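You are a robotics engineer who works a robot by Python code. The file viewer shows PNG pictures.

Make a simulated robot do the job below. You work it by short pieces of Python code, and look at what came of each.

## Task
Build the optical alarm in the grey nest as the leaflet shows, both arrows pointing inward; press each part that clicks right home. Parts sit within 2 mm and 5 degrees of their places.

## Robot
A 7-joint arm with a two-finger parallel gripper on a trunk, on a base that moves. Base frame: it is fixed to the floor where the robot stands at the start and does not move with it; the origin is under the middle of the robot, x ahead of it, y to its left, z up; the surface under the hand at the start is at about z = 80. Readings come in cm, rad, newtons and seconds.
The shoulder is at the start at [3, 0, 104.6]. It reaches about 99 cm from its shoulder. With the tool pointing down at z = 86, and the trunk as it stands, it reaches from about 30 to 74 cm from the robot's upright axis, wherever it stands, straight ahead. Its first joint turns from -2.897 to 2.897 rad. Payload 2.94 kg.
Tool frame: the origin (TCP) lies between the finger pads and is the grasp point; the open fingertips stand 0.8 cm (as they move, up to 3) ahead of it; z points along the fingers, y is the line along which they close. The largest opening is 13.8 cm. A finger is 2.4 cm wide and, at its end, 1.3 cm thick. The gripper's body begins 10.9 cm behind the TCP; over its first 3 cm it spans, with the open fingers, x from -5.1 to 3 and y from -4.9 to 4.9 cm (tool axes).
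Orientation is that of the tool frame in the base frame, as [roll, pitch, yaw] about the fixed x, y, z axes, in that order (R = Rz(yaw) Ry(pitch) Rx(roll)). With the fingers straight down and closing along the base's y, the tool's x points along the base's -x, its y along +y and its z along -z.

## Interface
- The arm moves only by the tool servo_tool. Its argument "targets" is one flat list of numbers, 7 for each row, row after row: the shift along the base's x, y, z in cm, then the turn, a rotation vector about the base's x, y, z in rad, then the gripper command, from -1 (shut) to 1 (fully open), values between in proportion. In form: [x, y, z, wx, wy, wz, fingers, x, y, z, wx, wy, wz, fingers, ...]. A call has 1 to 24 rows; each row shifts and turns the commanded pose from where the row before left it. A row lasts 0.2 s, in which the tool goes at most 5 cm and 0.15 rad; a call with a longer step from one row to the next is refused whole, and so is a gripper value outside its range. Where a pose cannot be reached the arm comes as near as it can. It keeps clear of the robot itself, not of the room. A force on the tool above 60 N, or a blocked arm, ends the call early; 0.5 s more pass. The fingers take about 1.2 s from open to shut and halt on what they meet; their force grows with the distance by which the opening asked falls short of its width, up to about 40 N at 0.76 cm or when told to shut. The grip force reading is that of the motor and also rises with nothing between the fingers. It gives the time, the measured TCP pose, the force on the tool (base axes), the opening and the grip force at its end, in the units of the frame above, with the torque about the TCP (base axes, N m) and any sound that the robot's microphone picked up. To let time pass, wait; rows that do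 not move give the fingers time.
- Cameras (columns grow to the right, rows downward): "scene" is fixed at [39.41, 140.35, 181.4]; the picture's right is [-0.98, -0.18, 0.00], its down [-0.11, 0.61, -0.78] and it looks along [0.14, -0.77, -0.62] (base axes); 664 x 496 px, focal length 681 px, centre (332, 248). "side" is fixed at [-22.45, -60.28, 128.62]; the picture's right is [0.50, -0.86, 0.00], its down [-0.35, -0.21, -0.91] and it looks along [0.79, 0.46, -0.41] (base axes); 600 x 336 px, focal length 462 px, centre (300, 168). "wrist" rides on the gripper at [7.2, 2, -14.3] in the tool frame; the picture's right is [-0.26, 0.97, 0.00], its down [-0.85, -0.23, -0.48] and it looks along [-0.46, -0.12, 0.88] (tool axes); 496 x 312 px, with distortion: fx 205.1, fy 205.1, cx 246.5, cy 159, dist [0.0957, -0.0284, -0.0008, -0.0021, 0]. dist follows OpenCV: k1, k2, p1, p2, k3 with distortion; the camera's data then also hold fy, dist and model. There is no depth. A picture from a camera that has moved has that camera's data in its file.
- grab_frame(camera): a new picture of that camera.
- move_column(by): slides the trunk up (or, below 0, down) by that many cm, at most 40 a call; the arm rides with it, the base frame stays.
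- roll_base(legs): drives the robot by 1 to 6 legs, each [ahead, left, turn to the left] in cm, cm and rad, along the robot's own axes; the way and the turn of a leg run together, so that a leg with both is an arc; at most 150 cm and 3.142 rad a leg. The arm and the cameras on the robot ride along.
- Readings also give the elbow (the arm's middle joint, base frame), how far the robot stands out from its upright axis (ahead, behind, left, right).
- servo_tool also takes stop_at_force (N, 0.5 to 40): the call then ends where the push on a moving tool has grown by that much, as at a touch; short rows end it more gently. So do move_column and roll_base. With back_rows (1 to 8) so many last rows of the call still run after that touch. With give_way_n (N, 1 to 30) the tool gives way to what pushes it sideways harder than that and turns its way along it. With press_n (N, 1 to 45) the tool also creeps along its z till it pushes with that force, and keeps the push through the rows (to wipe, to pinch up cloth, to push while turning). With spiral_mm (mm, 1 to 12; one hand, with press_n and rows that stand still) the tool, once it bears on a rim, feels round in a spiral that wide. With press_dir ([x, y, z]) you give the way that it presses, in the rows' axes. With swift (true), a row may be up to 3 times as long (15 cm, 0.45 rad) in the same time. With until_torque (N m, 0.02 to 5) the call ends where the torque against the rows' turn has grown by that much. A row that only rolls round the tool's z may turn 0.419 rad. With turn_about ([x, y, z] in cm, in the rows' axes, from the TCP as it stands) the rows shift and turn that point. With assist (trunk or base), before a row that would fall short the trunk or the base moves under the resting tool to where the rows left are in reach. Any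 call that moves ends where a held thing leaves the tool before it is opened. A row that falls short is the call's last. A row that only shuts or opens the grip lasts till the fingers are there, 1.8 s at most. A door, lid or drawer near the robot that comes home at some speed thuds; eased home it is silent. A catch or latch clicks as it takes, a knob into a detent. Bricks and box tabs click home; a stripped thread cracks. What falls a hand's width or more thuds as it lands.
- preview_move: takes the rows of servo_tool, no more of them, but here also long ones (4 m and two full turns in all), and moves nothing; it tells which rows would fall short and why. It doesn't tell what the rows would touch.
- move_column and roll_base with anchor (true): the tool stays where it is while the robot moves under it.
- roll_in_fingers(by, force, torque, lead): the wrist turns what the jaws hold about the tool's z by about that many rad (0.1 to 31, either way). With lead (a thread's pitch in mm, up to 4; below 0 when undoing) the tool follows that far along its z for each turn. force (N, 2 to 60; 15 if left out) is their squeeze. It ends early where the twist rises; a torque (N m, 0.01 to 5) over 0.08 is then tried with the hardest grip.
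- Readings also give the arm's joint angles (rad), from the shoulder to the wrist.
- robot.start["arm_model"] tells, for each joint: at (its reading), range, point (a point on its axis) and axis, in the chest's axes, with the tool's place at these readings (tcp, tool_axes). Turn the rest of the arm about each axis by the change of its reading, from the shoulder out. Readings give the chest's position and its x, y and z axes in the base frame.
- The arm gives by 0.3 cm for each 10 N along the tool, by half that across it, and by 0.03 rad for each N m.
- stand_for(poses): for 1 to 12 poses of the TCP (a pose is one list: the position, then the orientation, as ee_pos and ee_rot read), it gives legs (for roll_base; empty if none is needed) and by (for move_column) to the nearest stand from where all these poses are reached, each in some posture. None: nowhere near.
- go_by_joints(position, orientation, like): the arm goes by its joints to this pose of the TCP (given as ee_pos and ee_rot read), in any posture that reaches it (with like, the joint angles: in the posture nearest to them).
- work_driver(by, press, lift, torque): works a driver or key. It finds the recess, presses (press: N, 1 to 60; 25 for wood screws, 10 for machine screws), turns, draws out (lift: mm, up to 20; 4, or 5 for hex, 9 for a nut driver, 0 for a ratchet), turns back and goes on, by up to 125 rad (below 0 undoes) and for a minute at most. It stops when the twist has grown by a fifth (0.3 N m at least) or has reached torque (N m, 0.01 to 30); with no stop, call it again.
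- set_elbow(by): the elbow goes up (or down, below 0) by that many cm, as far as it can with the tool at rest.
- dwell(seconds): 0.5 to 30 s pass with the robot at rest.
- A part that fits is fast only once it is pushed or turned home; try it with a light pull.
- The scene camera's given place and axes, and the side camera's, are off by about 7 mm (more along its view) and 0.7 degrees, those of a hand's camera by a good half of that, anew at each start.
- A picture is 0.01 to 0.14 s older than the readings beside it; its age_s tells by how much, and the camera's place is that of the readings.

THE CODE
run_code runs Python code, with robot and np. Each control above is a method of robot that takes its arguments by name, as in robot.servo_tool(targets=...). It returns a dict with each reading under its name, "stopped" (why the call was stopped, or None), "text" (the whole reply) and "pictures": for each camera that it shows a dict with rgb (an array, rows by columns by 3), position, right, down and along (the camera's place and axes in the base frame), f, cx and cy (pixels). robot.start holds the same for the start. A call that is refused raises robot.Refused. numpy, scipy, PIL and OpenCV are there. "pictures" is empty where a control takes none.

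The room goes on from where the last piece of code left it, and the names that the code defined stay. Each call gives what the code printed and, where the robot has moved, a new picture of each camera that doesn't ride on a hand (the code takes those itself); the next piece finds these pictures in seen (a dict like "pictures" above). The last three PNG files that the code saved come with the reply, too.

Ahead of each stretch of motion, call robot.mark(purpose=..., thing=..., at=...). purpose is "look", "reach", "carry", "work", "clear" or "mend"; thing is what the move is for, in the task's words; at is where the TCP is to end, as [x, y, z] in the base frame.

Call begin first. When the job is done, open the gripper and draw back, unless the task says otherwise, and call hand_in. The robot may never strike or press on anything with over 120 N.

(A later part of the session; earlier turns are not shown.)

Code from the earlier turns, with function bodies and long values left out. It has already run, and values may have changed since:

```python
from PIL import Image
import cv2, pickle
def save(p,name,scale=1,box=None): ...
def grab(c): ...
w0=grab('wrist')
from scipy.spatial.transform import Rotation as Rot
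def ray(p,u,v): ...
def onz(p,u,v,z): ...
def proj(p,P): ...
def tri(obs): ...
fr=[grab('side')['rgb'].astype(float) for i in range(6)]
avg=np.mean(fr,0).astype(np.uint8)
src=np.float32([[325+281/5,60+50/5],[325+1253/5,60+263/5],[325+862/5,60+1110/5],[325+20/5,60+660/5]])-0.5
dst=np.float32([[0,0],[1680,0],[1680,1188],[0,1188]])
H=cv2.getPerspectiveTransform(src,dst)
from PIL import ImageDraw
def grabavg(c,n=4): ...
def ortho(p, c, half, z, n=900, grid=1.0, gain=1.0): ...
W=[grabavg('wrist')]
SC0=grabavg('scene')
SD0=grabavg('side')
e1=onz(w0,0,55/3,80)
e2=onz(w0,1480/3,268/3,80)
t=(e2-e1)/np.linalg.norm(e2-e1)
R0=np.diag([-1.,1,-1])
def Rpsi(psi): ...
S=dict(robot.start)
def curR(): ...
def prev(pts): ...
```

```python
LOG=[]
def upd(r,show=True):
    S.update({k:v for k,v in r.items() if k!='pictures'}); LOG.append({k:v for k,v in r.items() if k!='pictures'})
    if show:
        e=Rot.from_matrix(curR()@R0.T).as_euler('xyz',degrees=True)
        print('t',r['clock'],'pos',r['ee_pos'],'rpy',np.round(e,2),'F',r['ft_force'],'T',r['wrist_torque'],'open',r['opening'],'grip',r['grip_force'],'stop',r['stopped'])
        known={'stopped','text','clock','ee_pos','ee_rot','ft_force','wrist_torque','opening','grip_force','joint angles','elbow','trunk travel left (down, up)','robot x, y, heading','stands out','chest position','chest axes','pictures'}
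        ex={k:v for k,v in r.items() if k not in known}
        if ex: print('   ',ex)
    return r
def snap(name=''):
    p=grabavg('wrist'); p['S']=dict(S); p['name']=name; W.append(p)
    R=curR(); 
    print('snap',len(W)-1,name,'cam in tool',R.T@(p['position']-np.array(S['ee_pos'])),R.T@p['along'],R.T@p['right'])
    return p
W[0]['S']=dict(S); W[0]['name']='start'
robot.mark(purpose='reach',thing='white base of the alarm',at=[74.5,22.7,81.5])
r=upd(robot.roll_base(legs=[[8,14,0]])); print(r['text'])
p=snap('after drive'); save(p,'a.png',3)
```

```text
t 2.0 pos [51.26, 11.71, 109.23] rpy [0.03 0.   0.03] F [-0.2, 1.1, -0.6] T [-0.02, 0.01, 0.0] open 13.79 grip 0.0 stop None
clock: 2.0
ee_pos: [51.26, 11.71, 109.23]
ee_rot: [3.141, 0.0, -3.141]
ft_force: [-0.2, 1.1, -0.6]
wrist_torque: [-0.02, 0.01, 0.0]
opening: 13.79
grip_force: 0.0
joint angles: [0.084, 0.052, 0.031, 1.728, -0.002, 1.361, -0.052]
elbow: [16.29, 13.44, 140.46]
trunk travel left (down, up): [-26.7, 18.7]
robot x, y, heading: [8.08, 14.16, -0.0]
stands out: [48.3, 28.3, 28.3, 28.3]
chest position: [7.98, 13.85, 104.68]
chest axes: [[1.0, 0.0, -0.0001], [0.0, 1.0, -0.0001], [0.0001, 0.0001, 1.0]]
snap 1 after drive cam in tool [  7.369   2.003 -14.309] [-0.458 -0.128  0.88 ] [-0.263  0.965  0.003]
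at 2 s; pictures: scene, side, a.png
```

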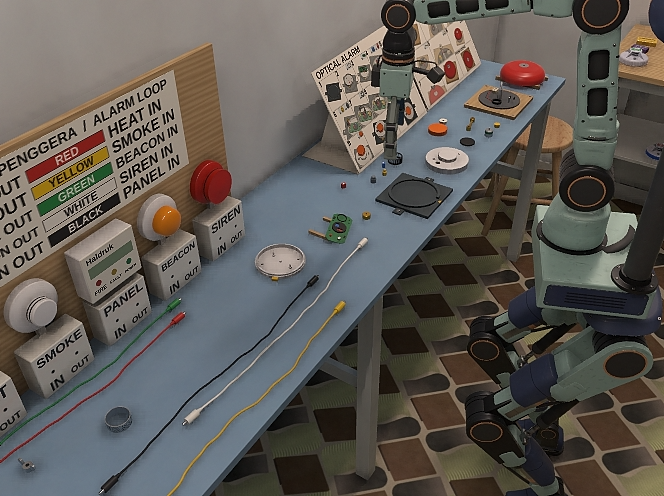

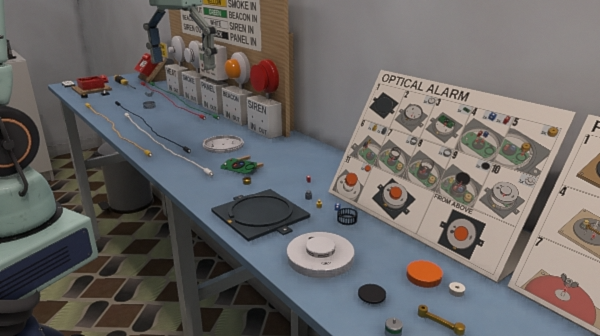

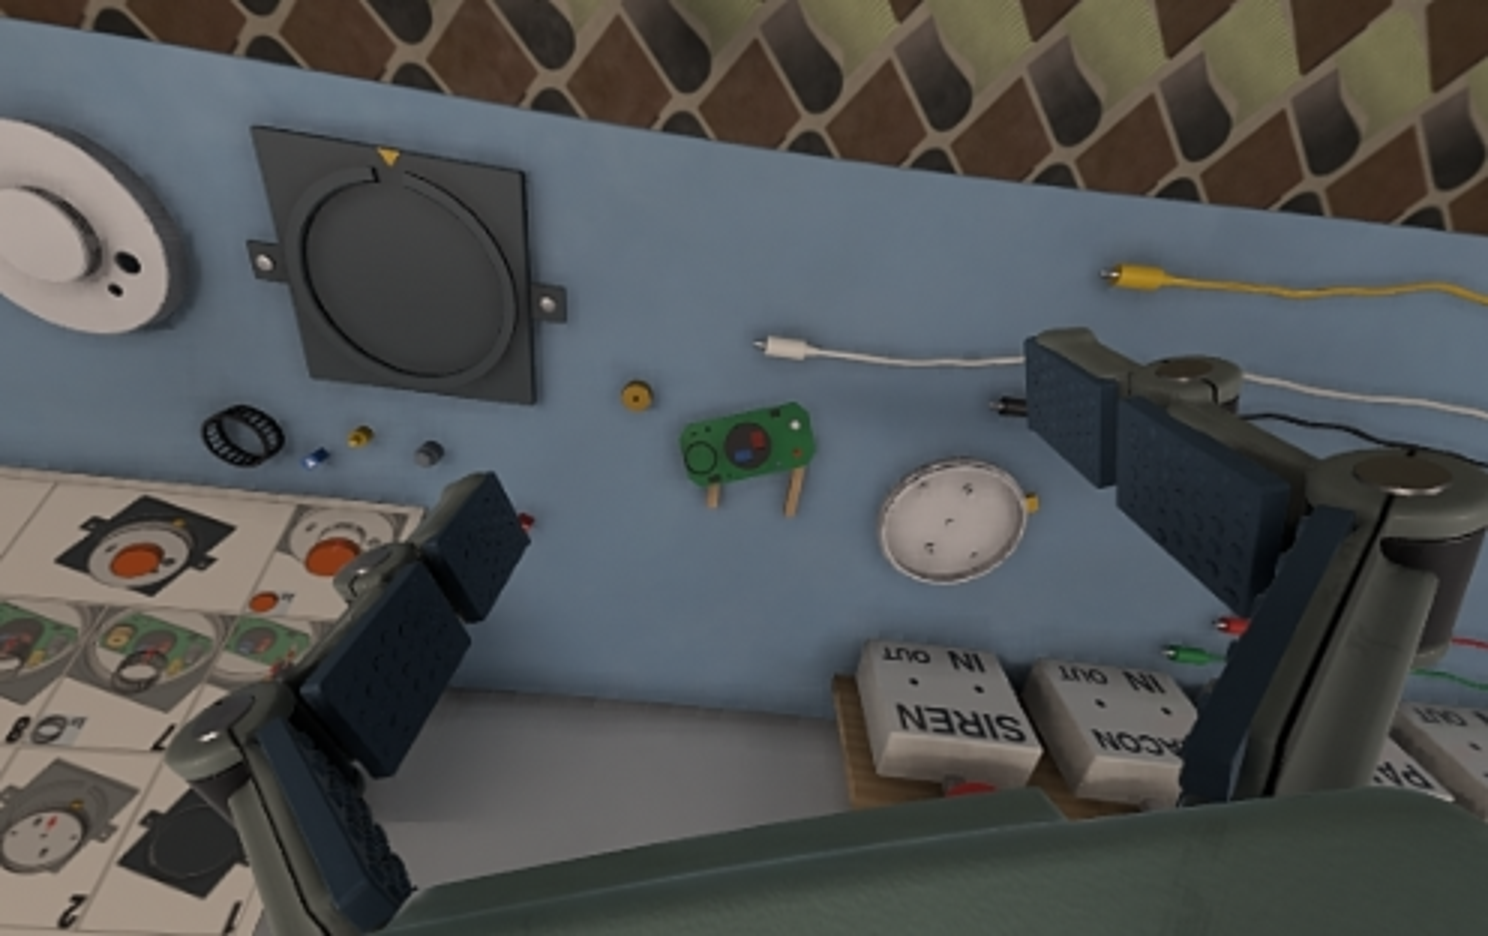

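```python
print(w0['position'],W[0]['position'],[grab('wrist')['position'] for i in range(3)])
CMD={'p':np.array(S['ee_pos'],float),'R':R0.copy(),'g':1.0}
def gcmd(w): return float(np.clip(w/13.8*2-1,-1,1))
def mkrows(pts,R=None,g=None,v=4.0,w=0.13,ease=True,rspan=(0,1),gspan=0.0,blend=0):
    P=[CMD['p']]+[np.array(q,float) for q in pts]
    if blend and len(P)>2:
        Q=[P[0]]
        for a,b,c in zip(P[:-2],P[1:-1],P[2:]):
            la=np.linalg.norm(b-a);lc=np.linalg.norm(c-b)
            s=b+(a-b)/la*min(blend,la/2); e=b+(c-b)/lc*min(blend,lc/2)
            for t in np.linspace(0,1,8): Q.append((1-t)**2*s+2*t*(1-t)*b+t*t*e)
        P=Q+[P[-1]]
    P=np.array(P); L=np.r_[0,np.cumsum(np.linalg.norm(np.diff(P,axis=0),axis=1)+1e-9)]
    R=CMD['R'] if R is None else R
    rv=Rot.from_matrix(R@CMD['R'].T).as_rotvec(); ang=np.linalg.norm(rv)
    n=1
    while True:
        wt=np.ones(n)
        if ease and n>=3: wt[0]=wt[-1]=0.45
        if ease and n>=6: wt[0]=wt[-1]=0.35; wt[1]=wt[-2]=0.75
        s=np.r_[0,np.cumsum(wt)/wt.sum()]
        sr=np.clip((s-rspan[0])/(rspan[1]-rspan[0]),0,1)
        if np.diff(s).max()*L[-1]<=v+1e-6 and np.diff(sr).max()*ang<=w: break
        n+=1
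    X=np.stack([np.interp(s*L[-1],L,P[:,k]) for k in range(3)],-1)
    g=CMD['g'] if g is None else g
    rows=[list(X[i+1]-X[i])+list(rv*(sr[i+1]-sr[i]))+[g if s[i+1]>gspan else CMD['g']] for i in range(n)]
    return rows,P[-1],R,g
def send(rows,show=True,**kw):
    for i in range(0,len(rows),24):
        r=robot.servo_tool(targets=[float(x) for row in rows[i:i+24] for x in row],**kw)
        upd(r,show and (i+24>=len(rows) or r['stopped']))
        if r['stopped']: break
    return r
def go(*pts,psi=None,R=None,op=None,v=4.0,w=0.14,rspan=(0,1),gspan=0.0,blend=3,ease=True,**kw):
    if psi is not None: R=Rpsi(psi)
    rows,p,R,g=mkrows(pts,R,None if op is None else gcmd(op),v,w,ease,rspan,gspan,blend)
    r=send(rows,**kw)
    CMD.update(p=p.copy(),R=R,g=g)
    if r['stopped']: CMD['p']=np.array(S['ee_pos'],float); print('STOPPED',r['stopped'])
    else: print('   err',np.array(S['ee_pos'])-p)
    return r
go((63,17.5,99),psi=-42); p=snap('mid'); save(p,'a.png',3)
go((74.3,22.7,90),psi=-88); p=snap('over base'); save(p,'b.png',3)
```

```text
[ 35.85  -0.12 123.66] [ 35.85  -0.12 123.66] [array([ 43.89,  13.7 , 123.54]), array([ 43.89,  13.7 , 123.54]), array([ 43.89,  13.7 , 123.54])]
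t 4.2 pos [62.84, 17.58, 99.03] rpy [  0.03  -0.11 -41.8 ] F [-0.6, 0.4, -0.5] T [-0.01, -0.02, 0.0] open 13.79 grip 0.1 stop None
    {"joints allow a turn about the tool's z of": [2.967, -4.538]}
   err [-0.16  0.08  0.03]
snap 2 mid cam in tool [  7.305   1.849 -14.394] [-0.459 -0.126  0.88 ] [-0.265  0.964  0.   ]
t 6.2 pos [74.18, 22.64, 90.05] rpy [ -0.09   0.11 -87.98] F [-0.1, 0.6, 0.6] T [-0.02, 0.02, 0.02] open 13.79 grip 0.1 stop None
    {"joints allow a turn about the tool's z of": [1.571, -5.061]}
   err [-0.12 -0.06  0.05]
snap 3 over base cam in tool [  7.325   1.925 -14.378] [-0.459 -0.126  0.879] [-0.262  0.965  0.001]
at 6 s; pictures: scene, side, a.png, b.png
```

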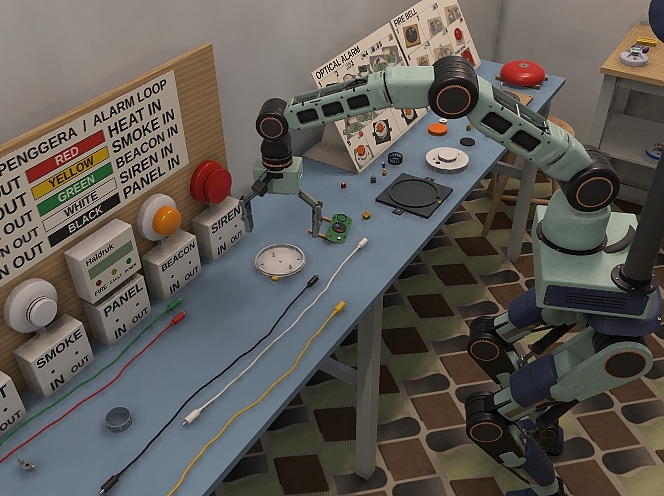

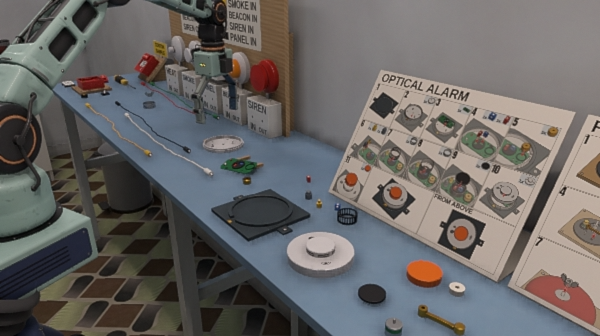

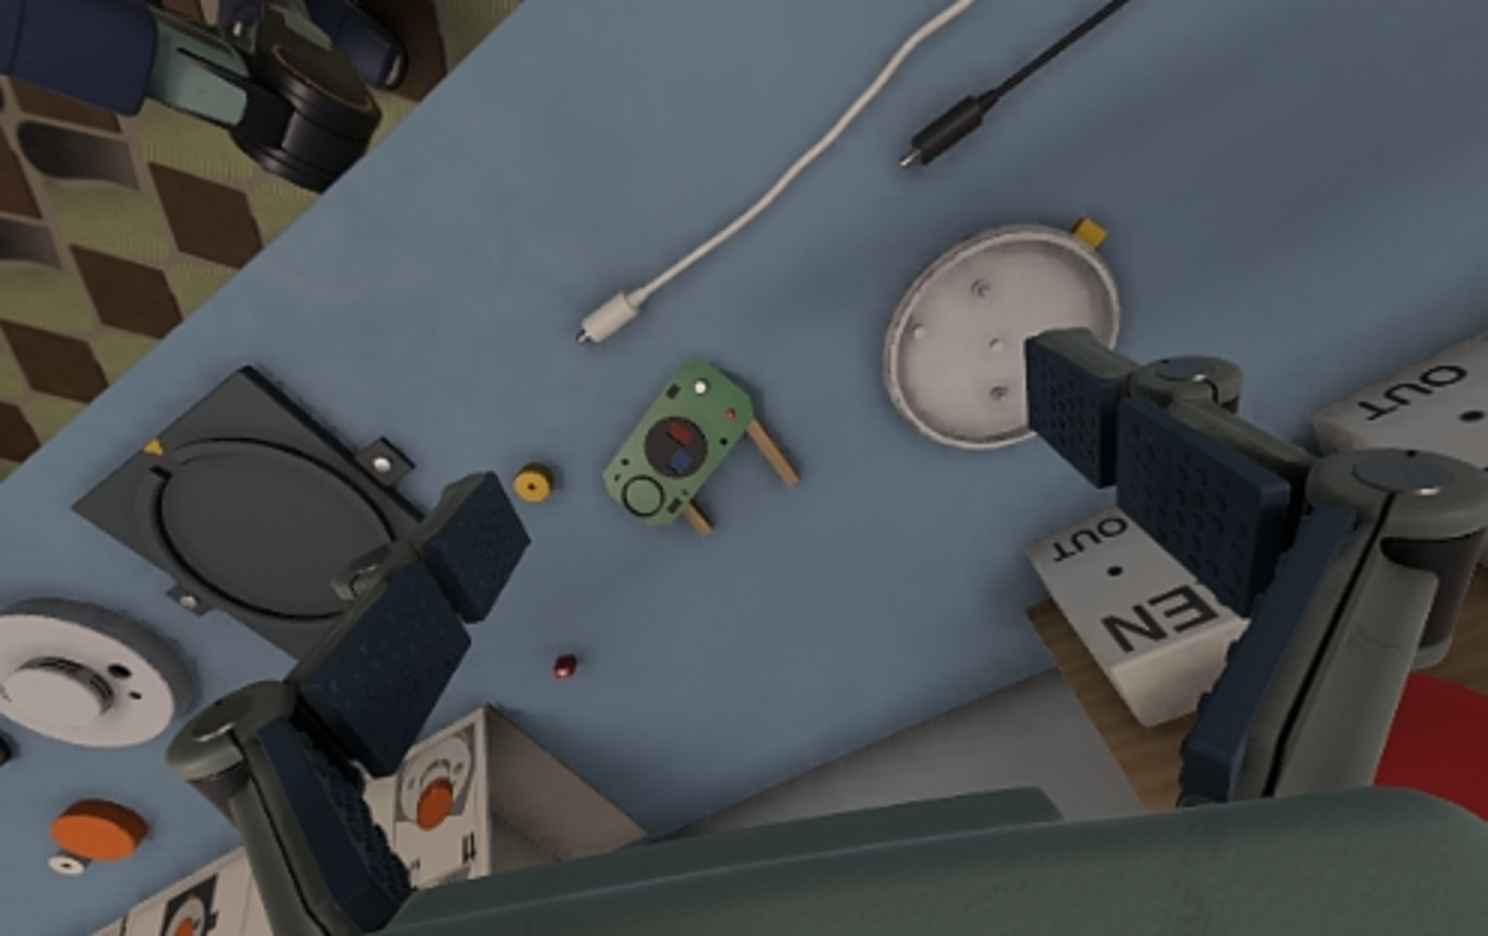

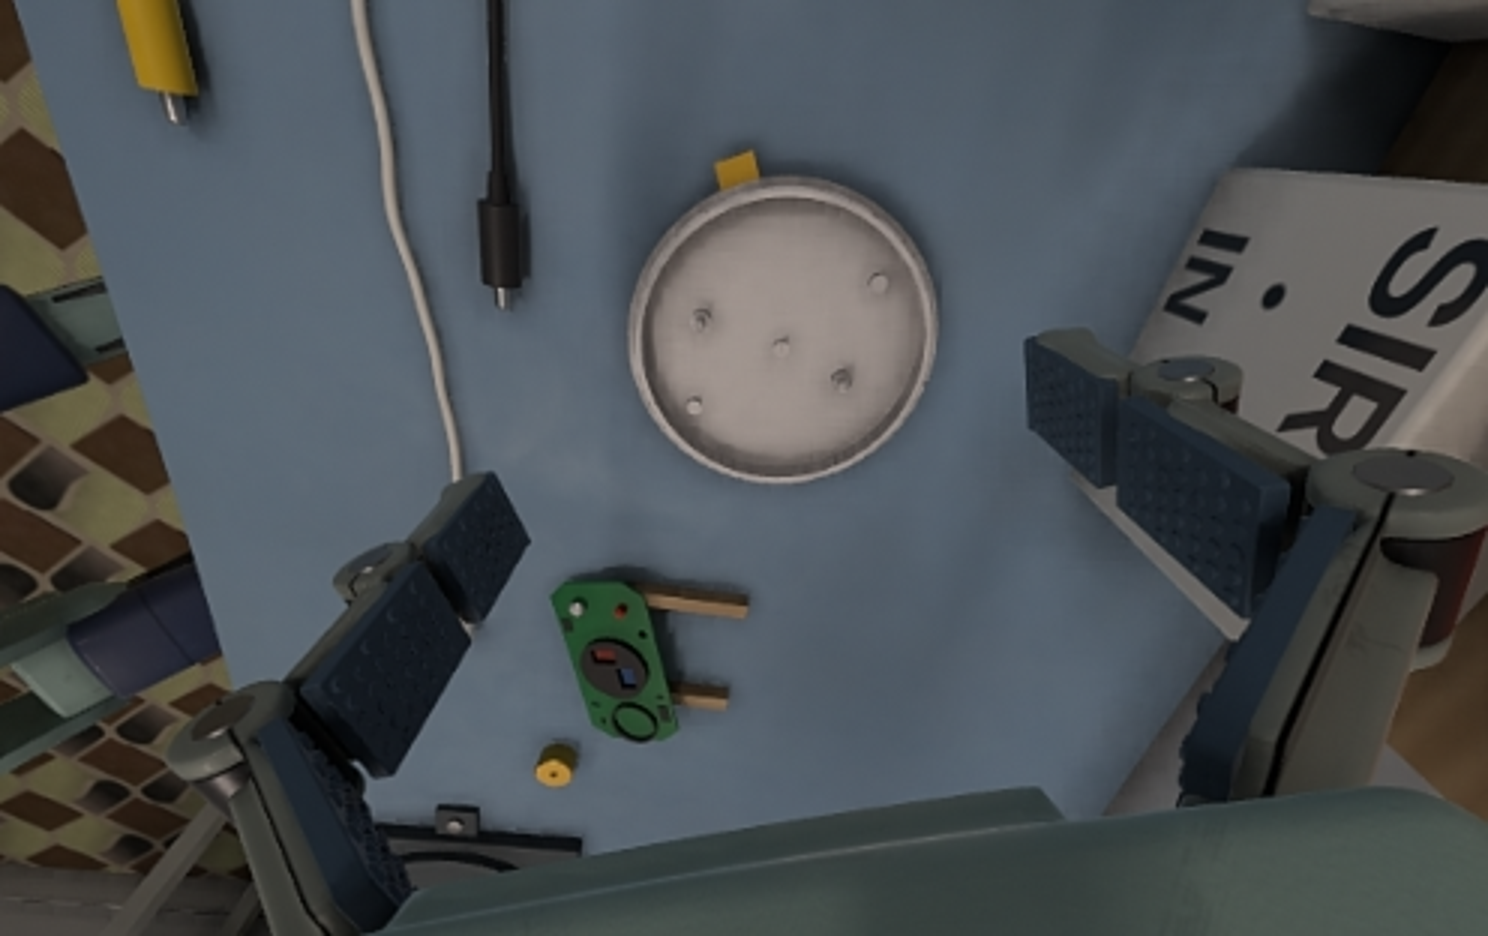

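```python
from scipy.optimize import least_squares
from scipy.ndimage import map_coordinates
def chan(p,kind):
    a=p['f32'] if 'f32' in p else p['rgb'].astype(np.float32)
    if kind=='dark': return -a.mean(-1)
    if kind in('bright','gray'): return a.mean(-1)
    if kind=='yel': return a[...,0]+a[...,1]-2*a[...,2]
    if kind=='red': return a[...,0]-a[...,1]
    if kind=='R': return a[...,0]
    if kind=='blue': return a[...,2]-a[...,0]
    if kind=='green': return 2*a[...,1]-a[...,0]-a[...,2]
def blob(p,u,v,kind,r):
    a=chan(p,kind)
    for it in range(4):
        g=np.arange(-r,r+.01,.2); U,V=np.meshgrid(u+g,v+g); m=(U-u)**2+(V-v)**2<=r*r
        val=map_coordinates(a,[V-.5,U-.5],order=3,mode='nearest')
        ring=m&((U-u)**2+(V-v)**2>(r*.8)**2); bg=np.median(val[ring]); pk=val[m].max()
        wt=np.clip((val-bg)/(pk-bg)-.3,0,.3)*m
        u,v=(wt*U).sum()/wt.sum(),(wt*V).sum()/wt.sum()
    return u,v
F={ 'scrR':('bright',4,{0:(526,332),1:(264,263),2:(188,601)}),
 'scrL':('bright',4.5,{0:(775,365),1:(547,303),2:(381,464),3:(455,826)}),
 'tri':('yel',5,{0:(659,238),1:(388,156),2:(154,447)}),
 'buz':('dark',2.5,{0:(843,449),1:(636,398),2:(531,486),3:(553,774)}),
 'sw':('R',4,{0:(994,473),1:(795,425),2:(700,386),3:(576,608)}),
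 'led':('red',3.5,{0:(991,498),1:(796,453),2:(730,413),3:(620,610)}),
 'out':('dark',4.5,{0:(1089,720),1:(913,681),2:(1114,571)}),
 'in':('dark',6,{0:(1165,710),1:(978,689),3:(1273,296)}),
 'hb':('dark',5.5,{0:(409,334),1:(127,262),2:(118,671)}),
 'hs':('dark',4,{0:(393,358),1:(115,290),2:(135,694)}),
 'wash':('dark',3.5,{0:(59,421),2:(66,865)}),
 'chipA':('dark',4,{0:(975,461),1:(775,412),2:(673,391),3:(568,625)}),
 'holeA':('dark',2.7,{2:(723,441),3:(642,634)}),
 'holeB':('dark',2.5,{1:(708,430),2:(625,462),3:(594,704)}),
}
OBS={}
for k,(kind,r,d) in F.items():
    OBS[k]={i:blob(W[i],u/3,v/3,kind,r) for i,(u,v) in d.items()}
def corr(p,c):
    M=np.stack([p['right'],p['down'],p['along']],1); U,_,Vt=np.linalg.svd(M); M=U@Vt
    q=dict(p); q['position']=np.array(p['position'])+M@c[:3]; M2=M@Rot.from_rotvec(np.radians(c[3:6])).as_matrix()
    q['right'],q['down'],q['along']=M2.T; return q
for k in OBS: print(k,*tri([(W[i],*uv) for i,uv in OBS[k].items()]))
keys=list(OBS)
def res(x):
    C=[corr(w,x[:6]) for w in W]; out=[x[:3]/0.3,x[3:6]/0.35]
    for j,k in enumerate(keys):
        for i,uv in OBS[k].items(): out.append((proj(C[i],x[6+3*j:9+3*j])[0]-uv)/0.2)
    return np.concatenate(out)
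x0=np.r_[np.zeros(6),np.concatenate([tri([(W[i],*uv) for i,uv in OBS[k].items()])[0] for k in keys])]
s=least_squares(res,x0,loss='soft_l1'); CAL=s.x[:6]; print(CAL,np.sqrt(np.diag(np.linalg.inv(s.jac.T@s.jac)))[:6])
for k in OBS: print(k,*tri([(corr(W[i],CAL),*uv) for i,uv in OBS[k].items()]))
save(W[3],'a.png',9,(195,40,325,170))
save(np.hstack([np.array(Image.fromarray(np.clip(W[2]['f32']*1.8,0,255).astype(np.uint8)).crop(b).resize((720,840),Image.BICUBIC)) for b in [(130,145,190,215),(330,100,390,170)]]),'b.png')
```

```text
scrR [ 43.438 -17.644  80.679] [array([-0.5,  0.7]), array([0.4, 1. ]), array([-1. , -1.4])]
scrL [50.27  -1.713 80.379] [array([-1.4,  0.9]), array([0.2, 1.7]), array([ 0.2, -0.5]), array([-2.7, -1.1])]
tri [39.965 -6.697 81.024] [array([-0.6,  0.5]), array([0.7, 1. ]), array([-1.3, -1.2])]
buz [58.095  1.913 81.068] [array([-1.3,  0.7]), array([0.2, 1.4]), array([ 0.2, -0.5]), array([-2.5, -1.2])]
sw [63.231 12.714 80.975] [array([-1.5,  0.7]), array([0.1, 1.4]), array([ 0. , -0.7]), array([-2.9, -1.4])]
led [65.405 12.375 81.337] [array([-1.4,  0.7]), array([0.1, 1.4]), array([-0.1, -0.6]), array([-2.9, -1.6])]
out [87.044 17.332 85.317] [array([-0.2,  0.2]), array([0.5, 1. ]), array([-1.5, -1.4])]
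in [87.22  23.328 86.709] [array([-4.5,  4.1]), array([5.2, 1.8]), array([-23. ,  -0.9])]
hb [ 41.584 -24.765  81.607] [array([-0.5,  0.4]), array([0.7, 0.9]), array([-0.8, -1. ])]
hs [ 42.798 -26.746  81.447] [array([-0.6,  0.3]), array([0.9, 0.9]), array([-0.8, -0.8])]
wash [ 41.448 -52.269  79.754] [array([ 0.3, -0.6]), array([0.1, 0.6])]
chipA [62.165 11.437 80.309] [array([-1.3,  0.7]), array([-0. ,  1.4]), array([-0. , -0.6]), array([-2.7, -1.4])]
holeA [66.197 10.439 81.16 ] [array([0., 1.]), array([-0.8, -0.9])]
holeB [61.997  5.989 80.52 ] [array([-0.7,  1.4]), array([-0.2, -0.1]), array([-1.5, -1.5])]
[ 0.36   0.321  0.174 -0.613 -1.156 -0.299] [0.089 0.209 0.347 0.097 0.126 0.084]
scrR [ 43.784 -17.787  82.177] [array([0.1, 0.3]), array([-0.4,  0.1]), array([-0.1, -0.6])]
scrL [50.465 -2.123 81.464] [array([-0.1, -0.1]), array([-0.1,  0.2]), array([ 0.4, -0. ]), array([-0.4,  0.1])]
tri [40.426 -7.048 82.266] [array([ 0.2, -0.1]), array([-0.3,  0. ]), array([ 0.2, -0. ])]
buz [58.203  1.381 81.938] [array([-0.1, -0.1]), array([0., 0.]), array([0.3, 0. ]), array([-0.2,  0.2])]
sw [63.333 12.006 81.597] [array([-0. , -0.2]), array([0., 0.]), array([0.2, 0. ]), array([0. , 0.2])]
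led [65.489 11.664 81.92 ] [array([-0. , -0.1]), array([-0. ,  0.1]), array([0.1, 0.1]), array([-0.1,  0. ])]
out [87.498 16.47  85.305] [array([-0. , -0.2]), array([ 0., -0.]), array([0.1, 0.2])]
in [87.592 22.506 86.556] [array([-4.2,  3.4]), array([4.7, 0.4]), array([-15.5,   0.3])]
hb [ 41.941 -24.66   83.315] [array([0. , 0.2]), array([-0.2,  0.1]), array([-0. , -0.3])]
hs [ 43.119 -26.616  83.189] [array([-0.1,  0.1]), array([0.1, 0.1]), array([-0.1, -0.2])]
wash [ 41.623 -51.378  82.194] [array([ 0.4, -1. ]), array([0.1, 0.9])]
chipA [62.267 10.742 80.982] [array([ 0.2, -0.2]), array([-0.1, -0. ]), array([0.1, 0.1]), array([0.1, 0.1])]
holeA [66.062 10.014 81.828] [array([ 0., -0.]), array([0., 0.])]
holeB [62.03   5.586 81.464] [array([-0. , -0.1]), array([ 0.2, -0.1]), array([-0. ,  0.1])]
at 6 s; pictures: a.png, b.png
```

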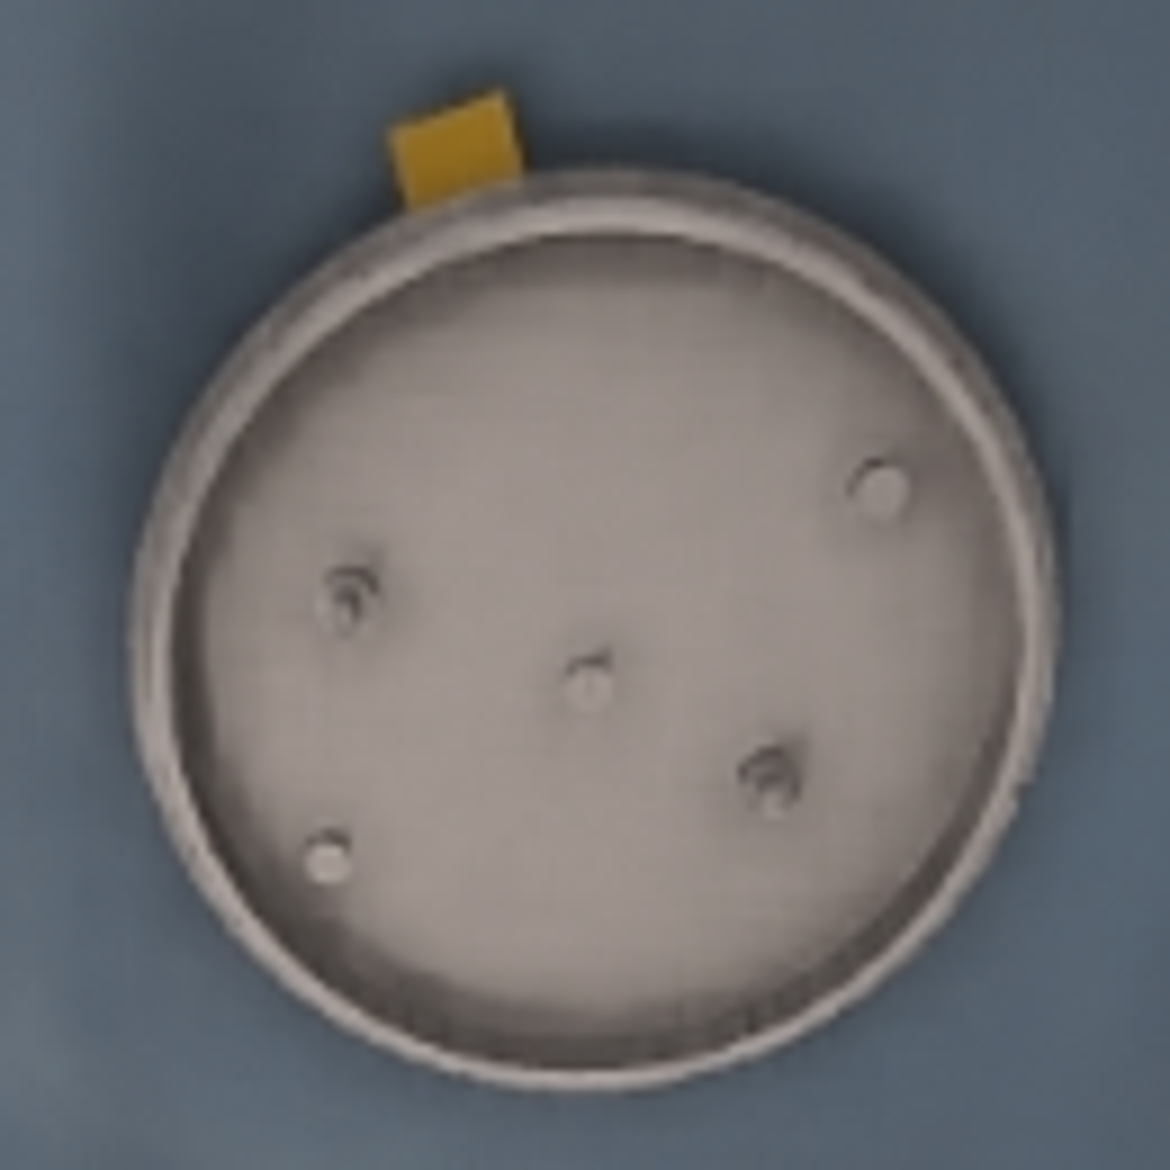

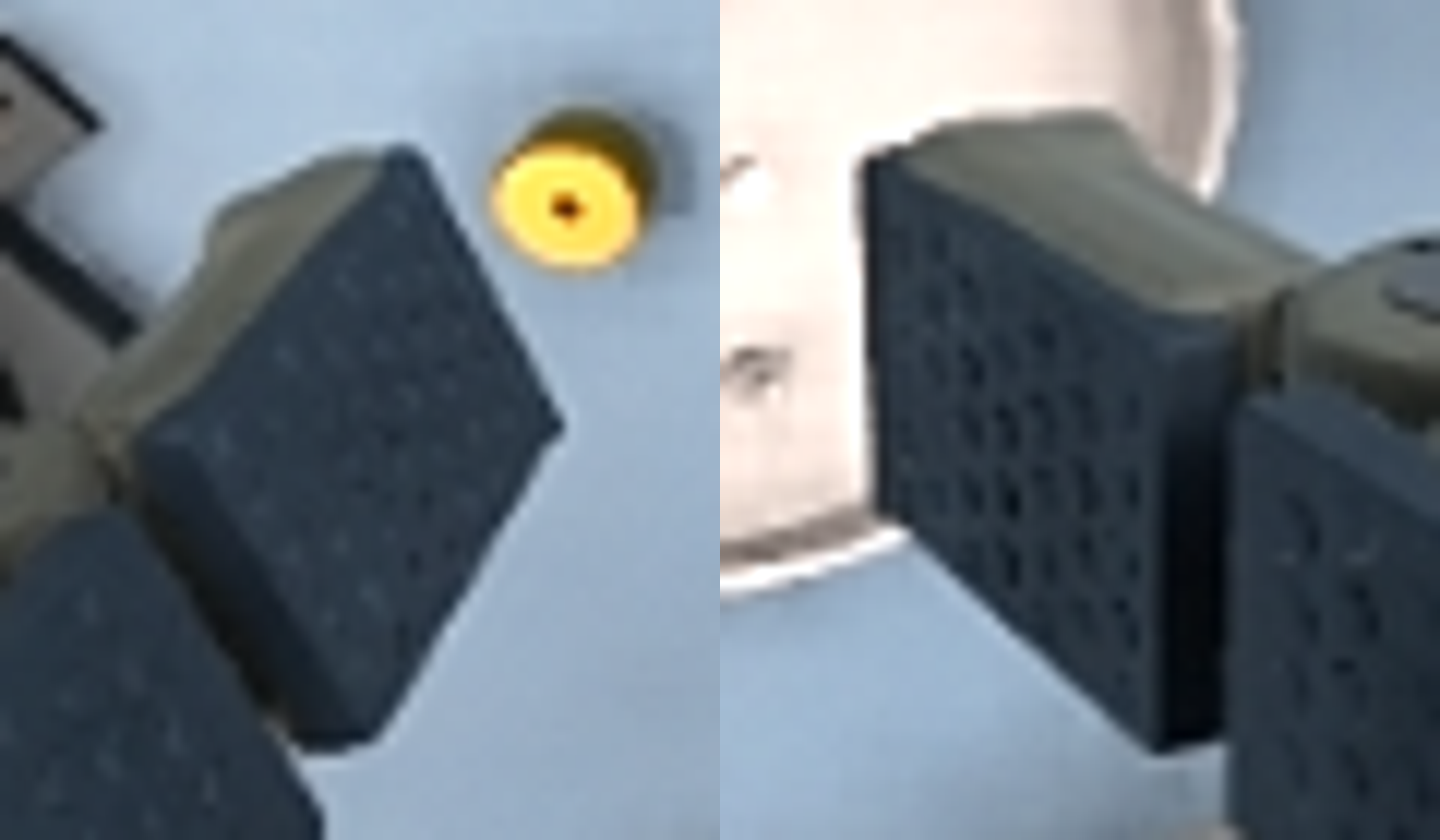

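```python
OBS.pop('in',None)
def orth(M): U,_,Vt=np.linalg.svd(M); return U@Vt
def toolR(p): return Rot.from_euler('xyz',p['S']['ee_rot']).as_matrix()
def nominal():
    global T_nom,M_nom
    T_nom=np.mean([toolR(p).T@(p['position']-p['S']['ee_pos']) for p in W],0)
    M_nom=orth(np.mean([toolR(p).T@np.stack([p['right'],p['down'],p['along']],1) for p in W],0))
nominal()
def toolP(p):
    R=toolR(p); return 0.6*np.array(p['S']['ee_pos'])+0.4*(p['position']-R@T_nom)
def camat(p,P,R,c):
    q=dict(p); q['position']=P+R@(T_nom+c[:3]); M=R@Rot.from_rotvec(np.radians(c[3:6])).as_matrix()@M_nom
    q['right'],q['down'],q['along']=M.T; q['P']=P; q['R']=R; return q
def cam(p,c=None,d=None):
    if isinstance(p,int): p=W[p]
    c=CAL if c is None else c; d=p.get('d',np.zeros(6)) if d is None else d
    return camat(p,toolP(p)+d[:3],Rot.from_rotvec(np.radians(d[3:])).as_matrix()@toolR(p),c)
def camtool(p,c=None): return camat(p,np.zeros(3),np.eye(3),CAL if c is None else c)
FT=[((164.6,157.3),1,-1,0),((177.2,180.4),-1,-1,0),((341.8,113.3),1,1,0),((342.9,142.7),-1,1,0),((161.7,206.5),-1,-1,1),((366.2,162.9),-1,1,1),((144.2,181.3),1,-1,1),((367.1,128.7),1,1,1)]
def fingers(c):
    q=camtool(W[0],c)
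    for uv,sx,sy,k in FT:
        o,d=ray(q,*uv); print(o+d*(sy*6.895-o[1])/d[1])
fingers(np.zeros(6))
FX={'scrR':{'sc':(240+757/4,10+677/4),'sd':(190+474/5,120+546/5)},'scrL':{'sc':(240+633/4,10+803/4),'sd':(190+249/5,120+382/5)},
 'tri':{'sc':(240+798/4,10+767/4),'sd':(190+199/5,120+507/5)},'sw':{'sc':(240+397/4,10+911/4),'sd':(190+176/5,120+218/5)},'led':{'sc':(240+362/4,10+902/4)},
 'hb':{'sc':(240+792/4,10+611/4)},'hs':{'sc':(240+776/4,10+596/4)},'wash':{'sc':(240+815/4,10+440/4),'sd':(190+1336/5,120+836/5)},'out':{'sd':(40+1110/5,30+454/5),'sc':(229.5,220.5)},'buz':{'sc':(240+506/4,10+817/4)}}
FC={'sc':SC0,'sd':SD0}
OX={k:{c:blob(FC[c],*uv,F[k][0],2.5 if k not in('hb','tri') else 3.3) for c,uv in d.items()} for k,d in FX.items()}
LEVEL=[('scrR','scrL'),('hb','hs')]
EXTRA=[]
def bundle(verbose=True):
    global CAL,SC,SD,PTS,CSC,CSD
    keys=list(OBS); used=sorted({i for k in keys for i in OBS[k]}); n=len(used)
    def unpack(x): return x[:6],x[6:12],x[12:18],x[18:21],dict(zip(used,x[21:21+6*n].reshape(n,6))),dict(zip(keys,x[21+6*n:].reshape(-1,3)))
    def res(x):
        c,csc,csd,fg,D,P=unpack(x)
        out=[c[:3]/0.3,c[3:]/0.35,csc[:3]/.8,csc[3:]/.7,csd[:3]/.8,csd[3:]/.7,[(fg[0]-1.2)/.1,(fg[1]-.8)/.07]]
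        for i in used:
            C=cam(W[i],c,D[i]); out+=[D[i][:3]/.035,D[i][3:]/.05]
            ks=[k for k in keys if i in OBS[k]]
            out.append(((proj(C,[P[k] for k in ks])-[OBS[k][i] for k in ks])/.2).ravel())
        X={'sc':corr(SC0,csc),'sd':corr(SD0,csd)}
        for k in OX:
            for cc,uv in OX[k].items(): out.append((proj(X[cc],P[k])[0]-uv)/.4)
        q=camtool(W[0],c)
        for uv,sx,sy,k in FT[:6]: out.append((proj(q,[sx*fg[0],sy*6.895,fg[1+k]])[0]-uv)/(.4+.3*k))
        out.append([(P[a][2]-P[b][2])/.03 for a,b in LEVEL])
        for f in EXTRA: out.append(np.ravel(f(c,P,D)))
        return np.concatenate(out)
    x0=np.r_[np.zeros(18),1.2,.8,-3,np.zeros(6*n),np.concatenate([tri([(W[i],*uv) for i,uv in OBS[k].items()])[0] for k in keys])]
    s=least_squares(res,x0,loss='soft_l1',f_scale=1.5)
    CAL,CSC,CSD,fg,D,PTS=unpack(s.x); SC=corr(SC0,CSC); SD=corr(SD0,CSD)
    for i in used: W[i]['d']=D[i]
    print('CAL',CAL,'+-',np.sqrt(np.diag(np.linalg.inv(s.jac.T@s.jac)))[:6],'\n',CSC,CSD,fg)
    if verbose:
        for i in used: print(i,D[i])
        for k in keys: print(k,PTS[k],[list(np.round(proj(cam(i),PTS[k])[0]-uv,1).tolist()) for i,uv in OBS[k].items()],[np.round(proj({'sc':SC,'sd':SD}[c],PTS[k])[0]-uv,1).tolist() for c,uv in OX.get(k,{}).items()])
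bundle(); fingers(CAL)
```

```text
[ 1.2   -6.895  1.161]
[-1.273 -6.895  1.207]
[ 1.982  6.895 -1.006]
[-0.194  6.895 -0.952]
[-1.146 -6.895 -2.374]
[-0.035  6.895 -4.096]
[ 1.324 -6.895 -2.546]
[ 2.086  6.895 -4.172]
CAL [-0.266 -0.409  0.499  0.272 -0.261 -0.074] +- [0.036 0.039 0.08  0.115 0.105 0.088] 
 [-1.578  0.717  1.874  0.072 -0.211 -0.007] [ 0.297 -0.053 -0.579  0.07  -0.123  0.966] [ 1.157  0.774 -2.518]
0 [ 0.025 -0.022 -0.033  0.025 -0.002  0.014]
1 [-0.022 -0.011  0.036 -0.045  0.02  -0.001]
2 [ 0.001  0.068 -0.02   0.023 -0.036 -0.026]
3 [-0.005 -0.009  0.02  -0.018  0.017 -0.009]
scrR [ 43.774 -18.141  80.535] [[-0.2, 0.2], [-0.3, -0.1], [0.3, -0.8]] [[-0.2, 1.4], [-0.2, -1.3]]
scrL [50.425 -2.052 80.52 ] [[0.0, 0.1], [0.0, 0.2], [-0.1, 0.1], [-0.2, 0.0]] [[-0.4, -0.1], [-0.4, 2.8]]
tri [40.336 -7.213 80.918] [[-0.0, 0.0], [-0.0, -0.0], [0.0, -0.1]] [[0.3, 0.3], [0.4, -0.5]]
buz [58.139  1.519 81.127] [[0.0, -0.1], [0.1, -0.1], [-0.0, 0.1], [0.0, 0.0]] [[-0.1, -0.1]]
sw [63.22  12.219 80.975] [[-0.0, -0.1], [0.1, -0.0], [0.1, -0.1], [-0.0, 0.1]] [[-0.4, -0.6], [0.3, 0.3]]
led [65.368 11.879 81.325] [[0.0, -0.1], [0.0, -0.0], [-0.0, 0.0], [-0.0, -0.1]] [[-0.5, -0.7]]
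out [87.566 16.767 84.736] [[-0.2, 0.0], [0.0, 0.1], [0.1, 0.0]] [[-0.2, -0.2], [3.8, 6.1]]
hb [ 41.966 -25.108  81.628] [[-0.1, 0.1], [-0.1, 0.0], [0.1, -0.3]] [[0.2, 0.1]]
hs [ 43.184 -26.973  81.609] [[0.0, 0.1], [0.1, 0.1], [-0.3, -0.0]] [[0.2, 0.1]]
wash [ 41.915 -52.124  80.266] [[0.3, -0.3], [-0.0, 1.6]] [[0.0, -1.0], [0.1, 0.3]]
chipA [62.168 10.95  80.335] [[0.1, -0.1], [-0.1, -0.1], [0.0, 0.0], [0.1, 0.0]] []
holeA [65.96  10.275 81.301] [[0.0, 0.0], [-0.0, -0.0]] []
holeB [61.956  5.79  80.788] [[0.1, -0.0], [-0.0, -0.0], [0.1, 0.0]] []
[ 1.183 -6.895  0.766]
[-1.161 -6.895  0.804]
[1.146 6.895 0.766]
[-1.234  6.895  0.806]
[-1.04  -6.895 -2.566]
[-1.019  6.895 -2.668]
[ 1.305 -6.895 -2.721]
[ 1.293  6.895 -2.735]
at 6 s; pictures: none, as the robot has not moved
```

```python
OX['out'].pop('sd'); OX['scrL'].pop('sd'); OX.pop('scrR'); bundle(False)
def circ(c,r,z=None,a0=0,a1=360,n=72):
    t=np.radians(np.linspace(a0,a1,n)); z=c[2] if z is None else z
    return np.stack([c[0]+r*np.cos(t),c[1]+r*np.sin(t),np.full(n,z)],-1)
def view(p,c,half,n=700,curves=(),gain=1.0,gamma=1.0,ticks=True):
    # crop of the raw picture around 3D point c, half = cm
    uv=proj(p,c)[0]; h=half*p['f']/((np.array(c)-p['position'])@p['along']); sc=n/(2*h)
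    g=(np.arange(n)+.5)/sc-h; U,V=np.meshgrid(uv[0]+g-.5,uv[1]+g-.5)
    im=cv2.remap(p.get('f32',p['rgb'].astype(np.float32)),U.astype(np.float32),V.astype(np.float32),cv2.INTER_CUBIC)
    im=Image.fromarray(np.clip(255*(np.clip(im*gain,0,255)/255)**gamma,0,255).astype(np.uint8)); d=ImageDraw.Draw(im,'RGBA')
    cols=[(255,0,0,200),(0,255,0,200),(0,255,255,200),(255,0,255,200),(255,255,0,200),(255,128,0,200)]
    for i,cv in enumerate(curves):
        q=(proj(p,cv)-uv+h)*sc
        if len(q)==1: x,y=q[0]; d.line([(x-5,y),(x+5,y)],fill=cols[i%6]); d.line([(x,y-5),(x,y+5)],fill=cols[i%6])
        else: d.line([tuple(a) for a in q],fill=cols[i%6])
    if ticks:
        st=5 if h<35 else 10 if h<80 else 20
        for u in np.arange(np.ceil((uv[0]-h)/st)*st,uv[0]+h,st): x=(u-uv[0]+h)*sc; d.line([(x,0),(x,8)],fill='yellow'); d.text((x+2,8),str(int(u)),fill='yellow')
        for v in np.arange(np.ceil((uv[1]-h)/st)*st,uv[1]+h,st): y=(v-uv[1]+h)*sc; d.line([(0,y),(8,y)],fill='yellow'); d.text((10,y-4),str(int(v)),fill='yellow')
    VIEWS.append((p,uv-h,sc)); d.text((n-40,n-14),f'V{len(VIEWS)-1}',fill='white')
    return np.array(im)
VIEWS=[]
def vp(i,x,y): p,o,sc=VIEWS[i]; return (p,o[0]+x/sc,o[1]+y/sc)
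def edges(p,pts,kind,sign,rng=1.5,thr=1.5):
    # for each 3D sample: edge location along the image normal. sign=+1: value rises to the right-hand (outer, for ccw curves) side
    uv=proj(p,pts); t=np.gradient(uv,axis=0); t/=np.linalg.norm(t,axis=1,keepdims=True); nn=np.stack([-t[:,1],t[:,0]],-1)
    s=np.arange(-rng-.5,rng+.51,.1); a=chan(p,kind)
    val=map_coordinates(a,[uv[:,1,None]+nn[:,1,None]*s-.5,uv[:,0,None]+nn[:,0,None]*s-.5],order=3,mode='nearest')
    g=(val[:,10:]-val[:,:-10]); g=np.abs(g) if sign==0 else g*sign; ss=s[5:-5]; k=g.argmax(1)
    ok=(k>0)&(k<len(ss)-1)&(g.max(1)>thr)
    return uv+nn*ss[k][:,None],nn,ok
def fit(model,x0,sig=None,rngs=(2.5,1.5,1.0,1.0),quiet=False):
    # model(x)-> list of (pic, pts3d, kind, sign)
    x0=np.array(x0,float); x=x0.copy(); sig=np.full(len(x),1.0) if sig is None else np.array(sig,float)
    for rng in rngs:
        E=[edges(p,pts,k,sg,rng) for p,pts,k,sg in model(x)]
        def parts(x): return [((proj(p,pts)-e)*nn).sum(1)[ok] for (p,pts,_,_),(e,nn,ok) in zip(model(x),E)]
        s=least_squares(lambda x:np.r_[np.concatenate(parts(x))/.3,(x-x0)/sig],x,loss='soft_l1'); x=s.x
    if not quiet: print('fit',x,[(len(a),round(float(np.median(a)),2),round(float(np.std(a)),2)) for a in parts(x) if len(a)])
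    return x
c3,c2,c1=cam(3),cam(2),cam(1)
pts=[onz(c3,195+u/9,40+v/9,81.0) for u,v in [(600,235),(170,660),(1022,660),(590,1070),(330,322),(880,935)]]
def cfit(P):
    P=np.array(P)[:,:2]; a=np.linalg.lstsq(np.c_[2*P,np.ones(len(P))],(P**2).sum(1),rcond=None)[0]; return np.r_[a[:2],np.sqrt(a[2]+a[:2]@a[:2])]
b=cfit(pts); print(b)
xb=fit(lambda x:[(c3,circ(x,x[3]),'gray',1),(c2,circ(x,x[3],a0=60,a1=280),'gray',1),(c3,circ(x,x[4],a0=190,a1=340),'R',-1)],[b[0],b[1],81,b[2],b[2]+.3])
cv=[circ(xb,xb[3]),circ(xb,xb[4]),circ(xb,5.85,80.2),circ(xb,5.85,79.9)]
save(np.vstack([np.hstack([view(p,xb[:3],7.8,750,cv) for p in (c3,c2)]),np.hstack([view(p,xb[:3],7.8,750) for p in (SC,c2)])]),'a.png')
N0=np.array([47.1,-10.1,80.8])
save(np.vstack([np.hstack([view(p,N0,10,750,gain=1.8) for p in pp]) for pp in [(cam(0),c1),(SC,SD)]]),'b.png')
```

```text
CAL [-0.268 -0.426  0.498  0.219 -0.255 -0.071] +- [0.036 0.039 0.08  0.114 0.106 0.089] 
 [-1.736  0.674  1.882  0.054 -0.159 -0.022] [ 0.551 -0.244 -0.757 -0.099 -0.174  1.363] [ 1.156  0.777 -2.519]
[75.26  22.427  5.321]
fit [75.281 22.485 81.281  5.305  5.612] [(72, 0.09, 0.25), (72, -0.14, 0.19), (71, 0.09, 0.31)]
at 6 s; pictures: a.png, b.png
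```

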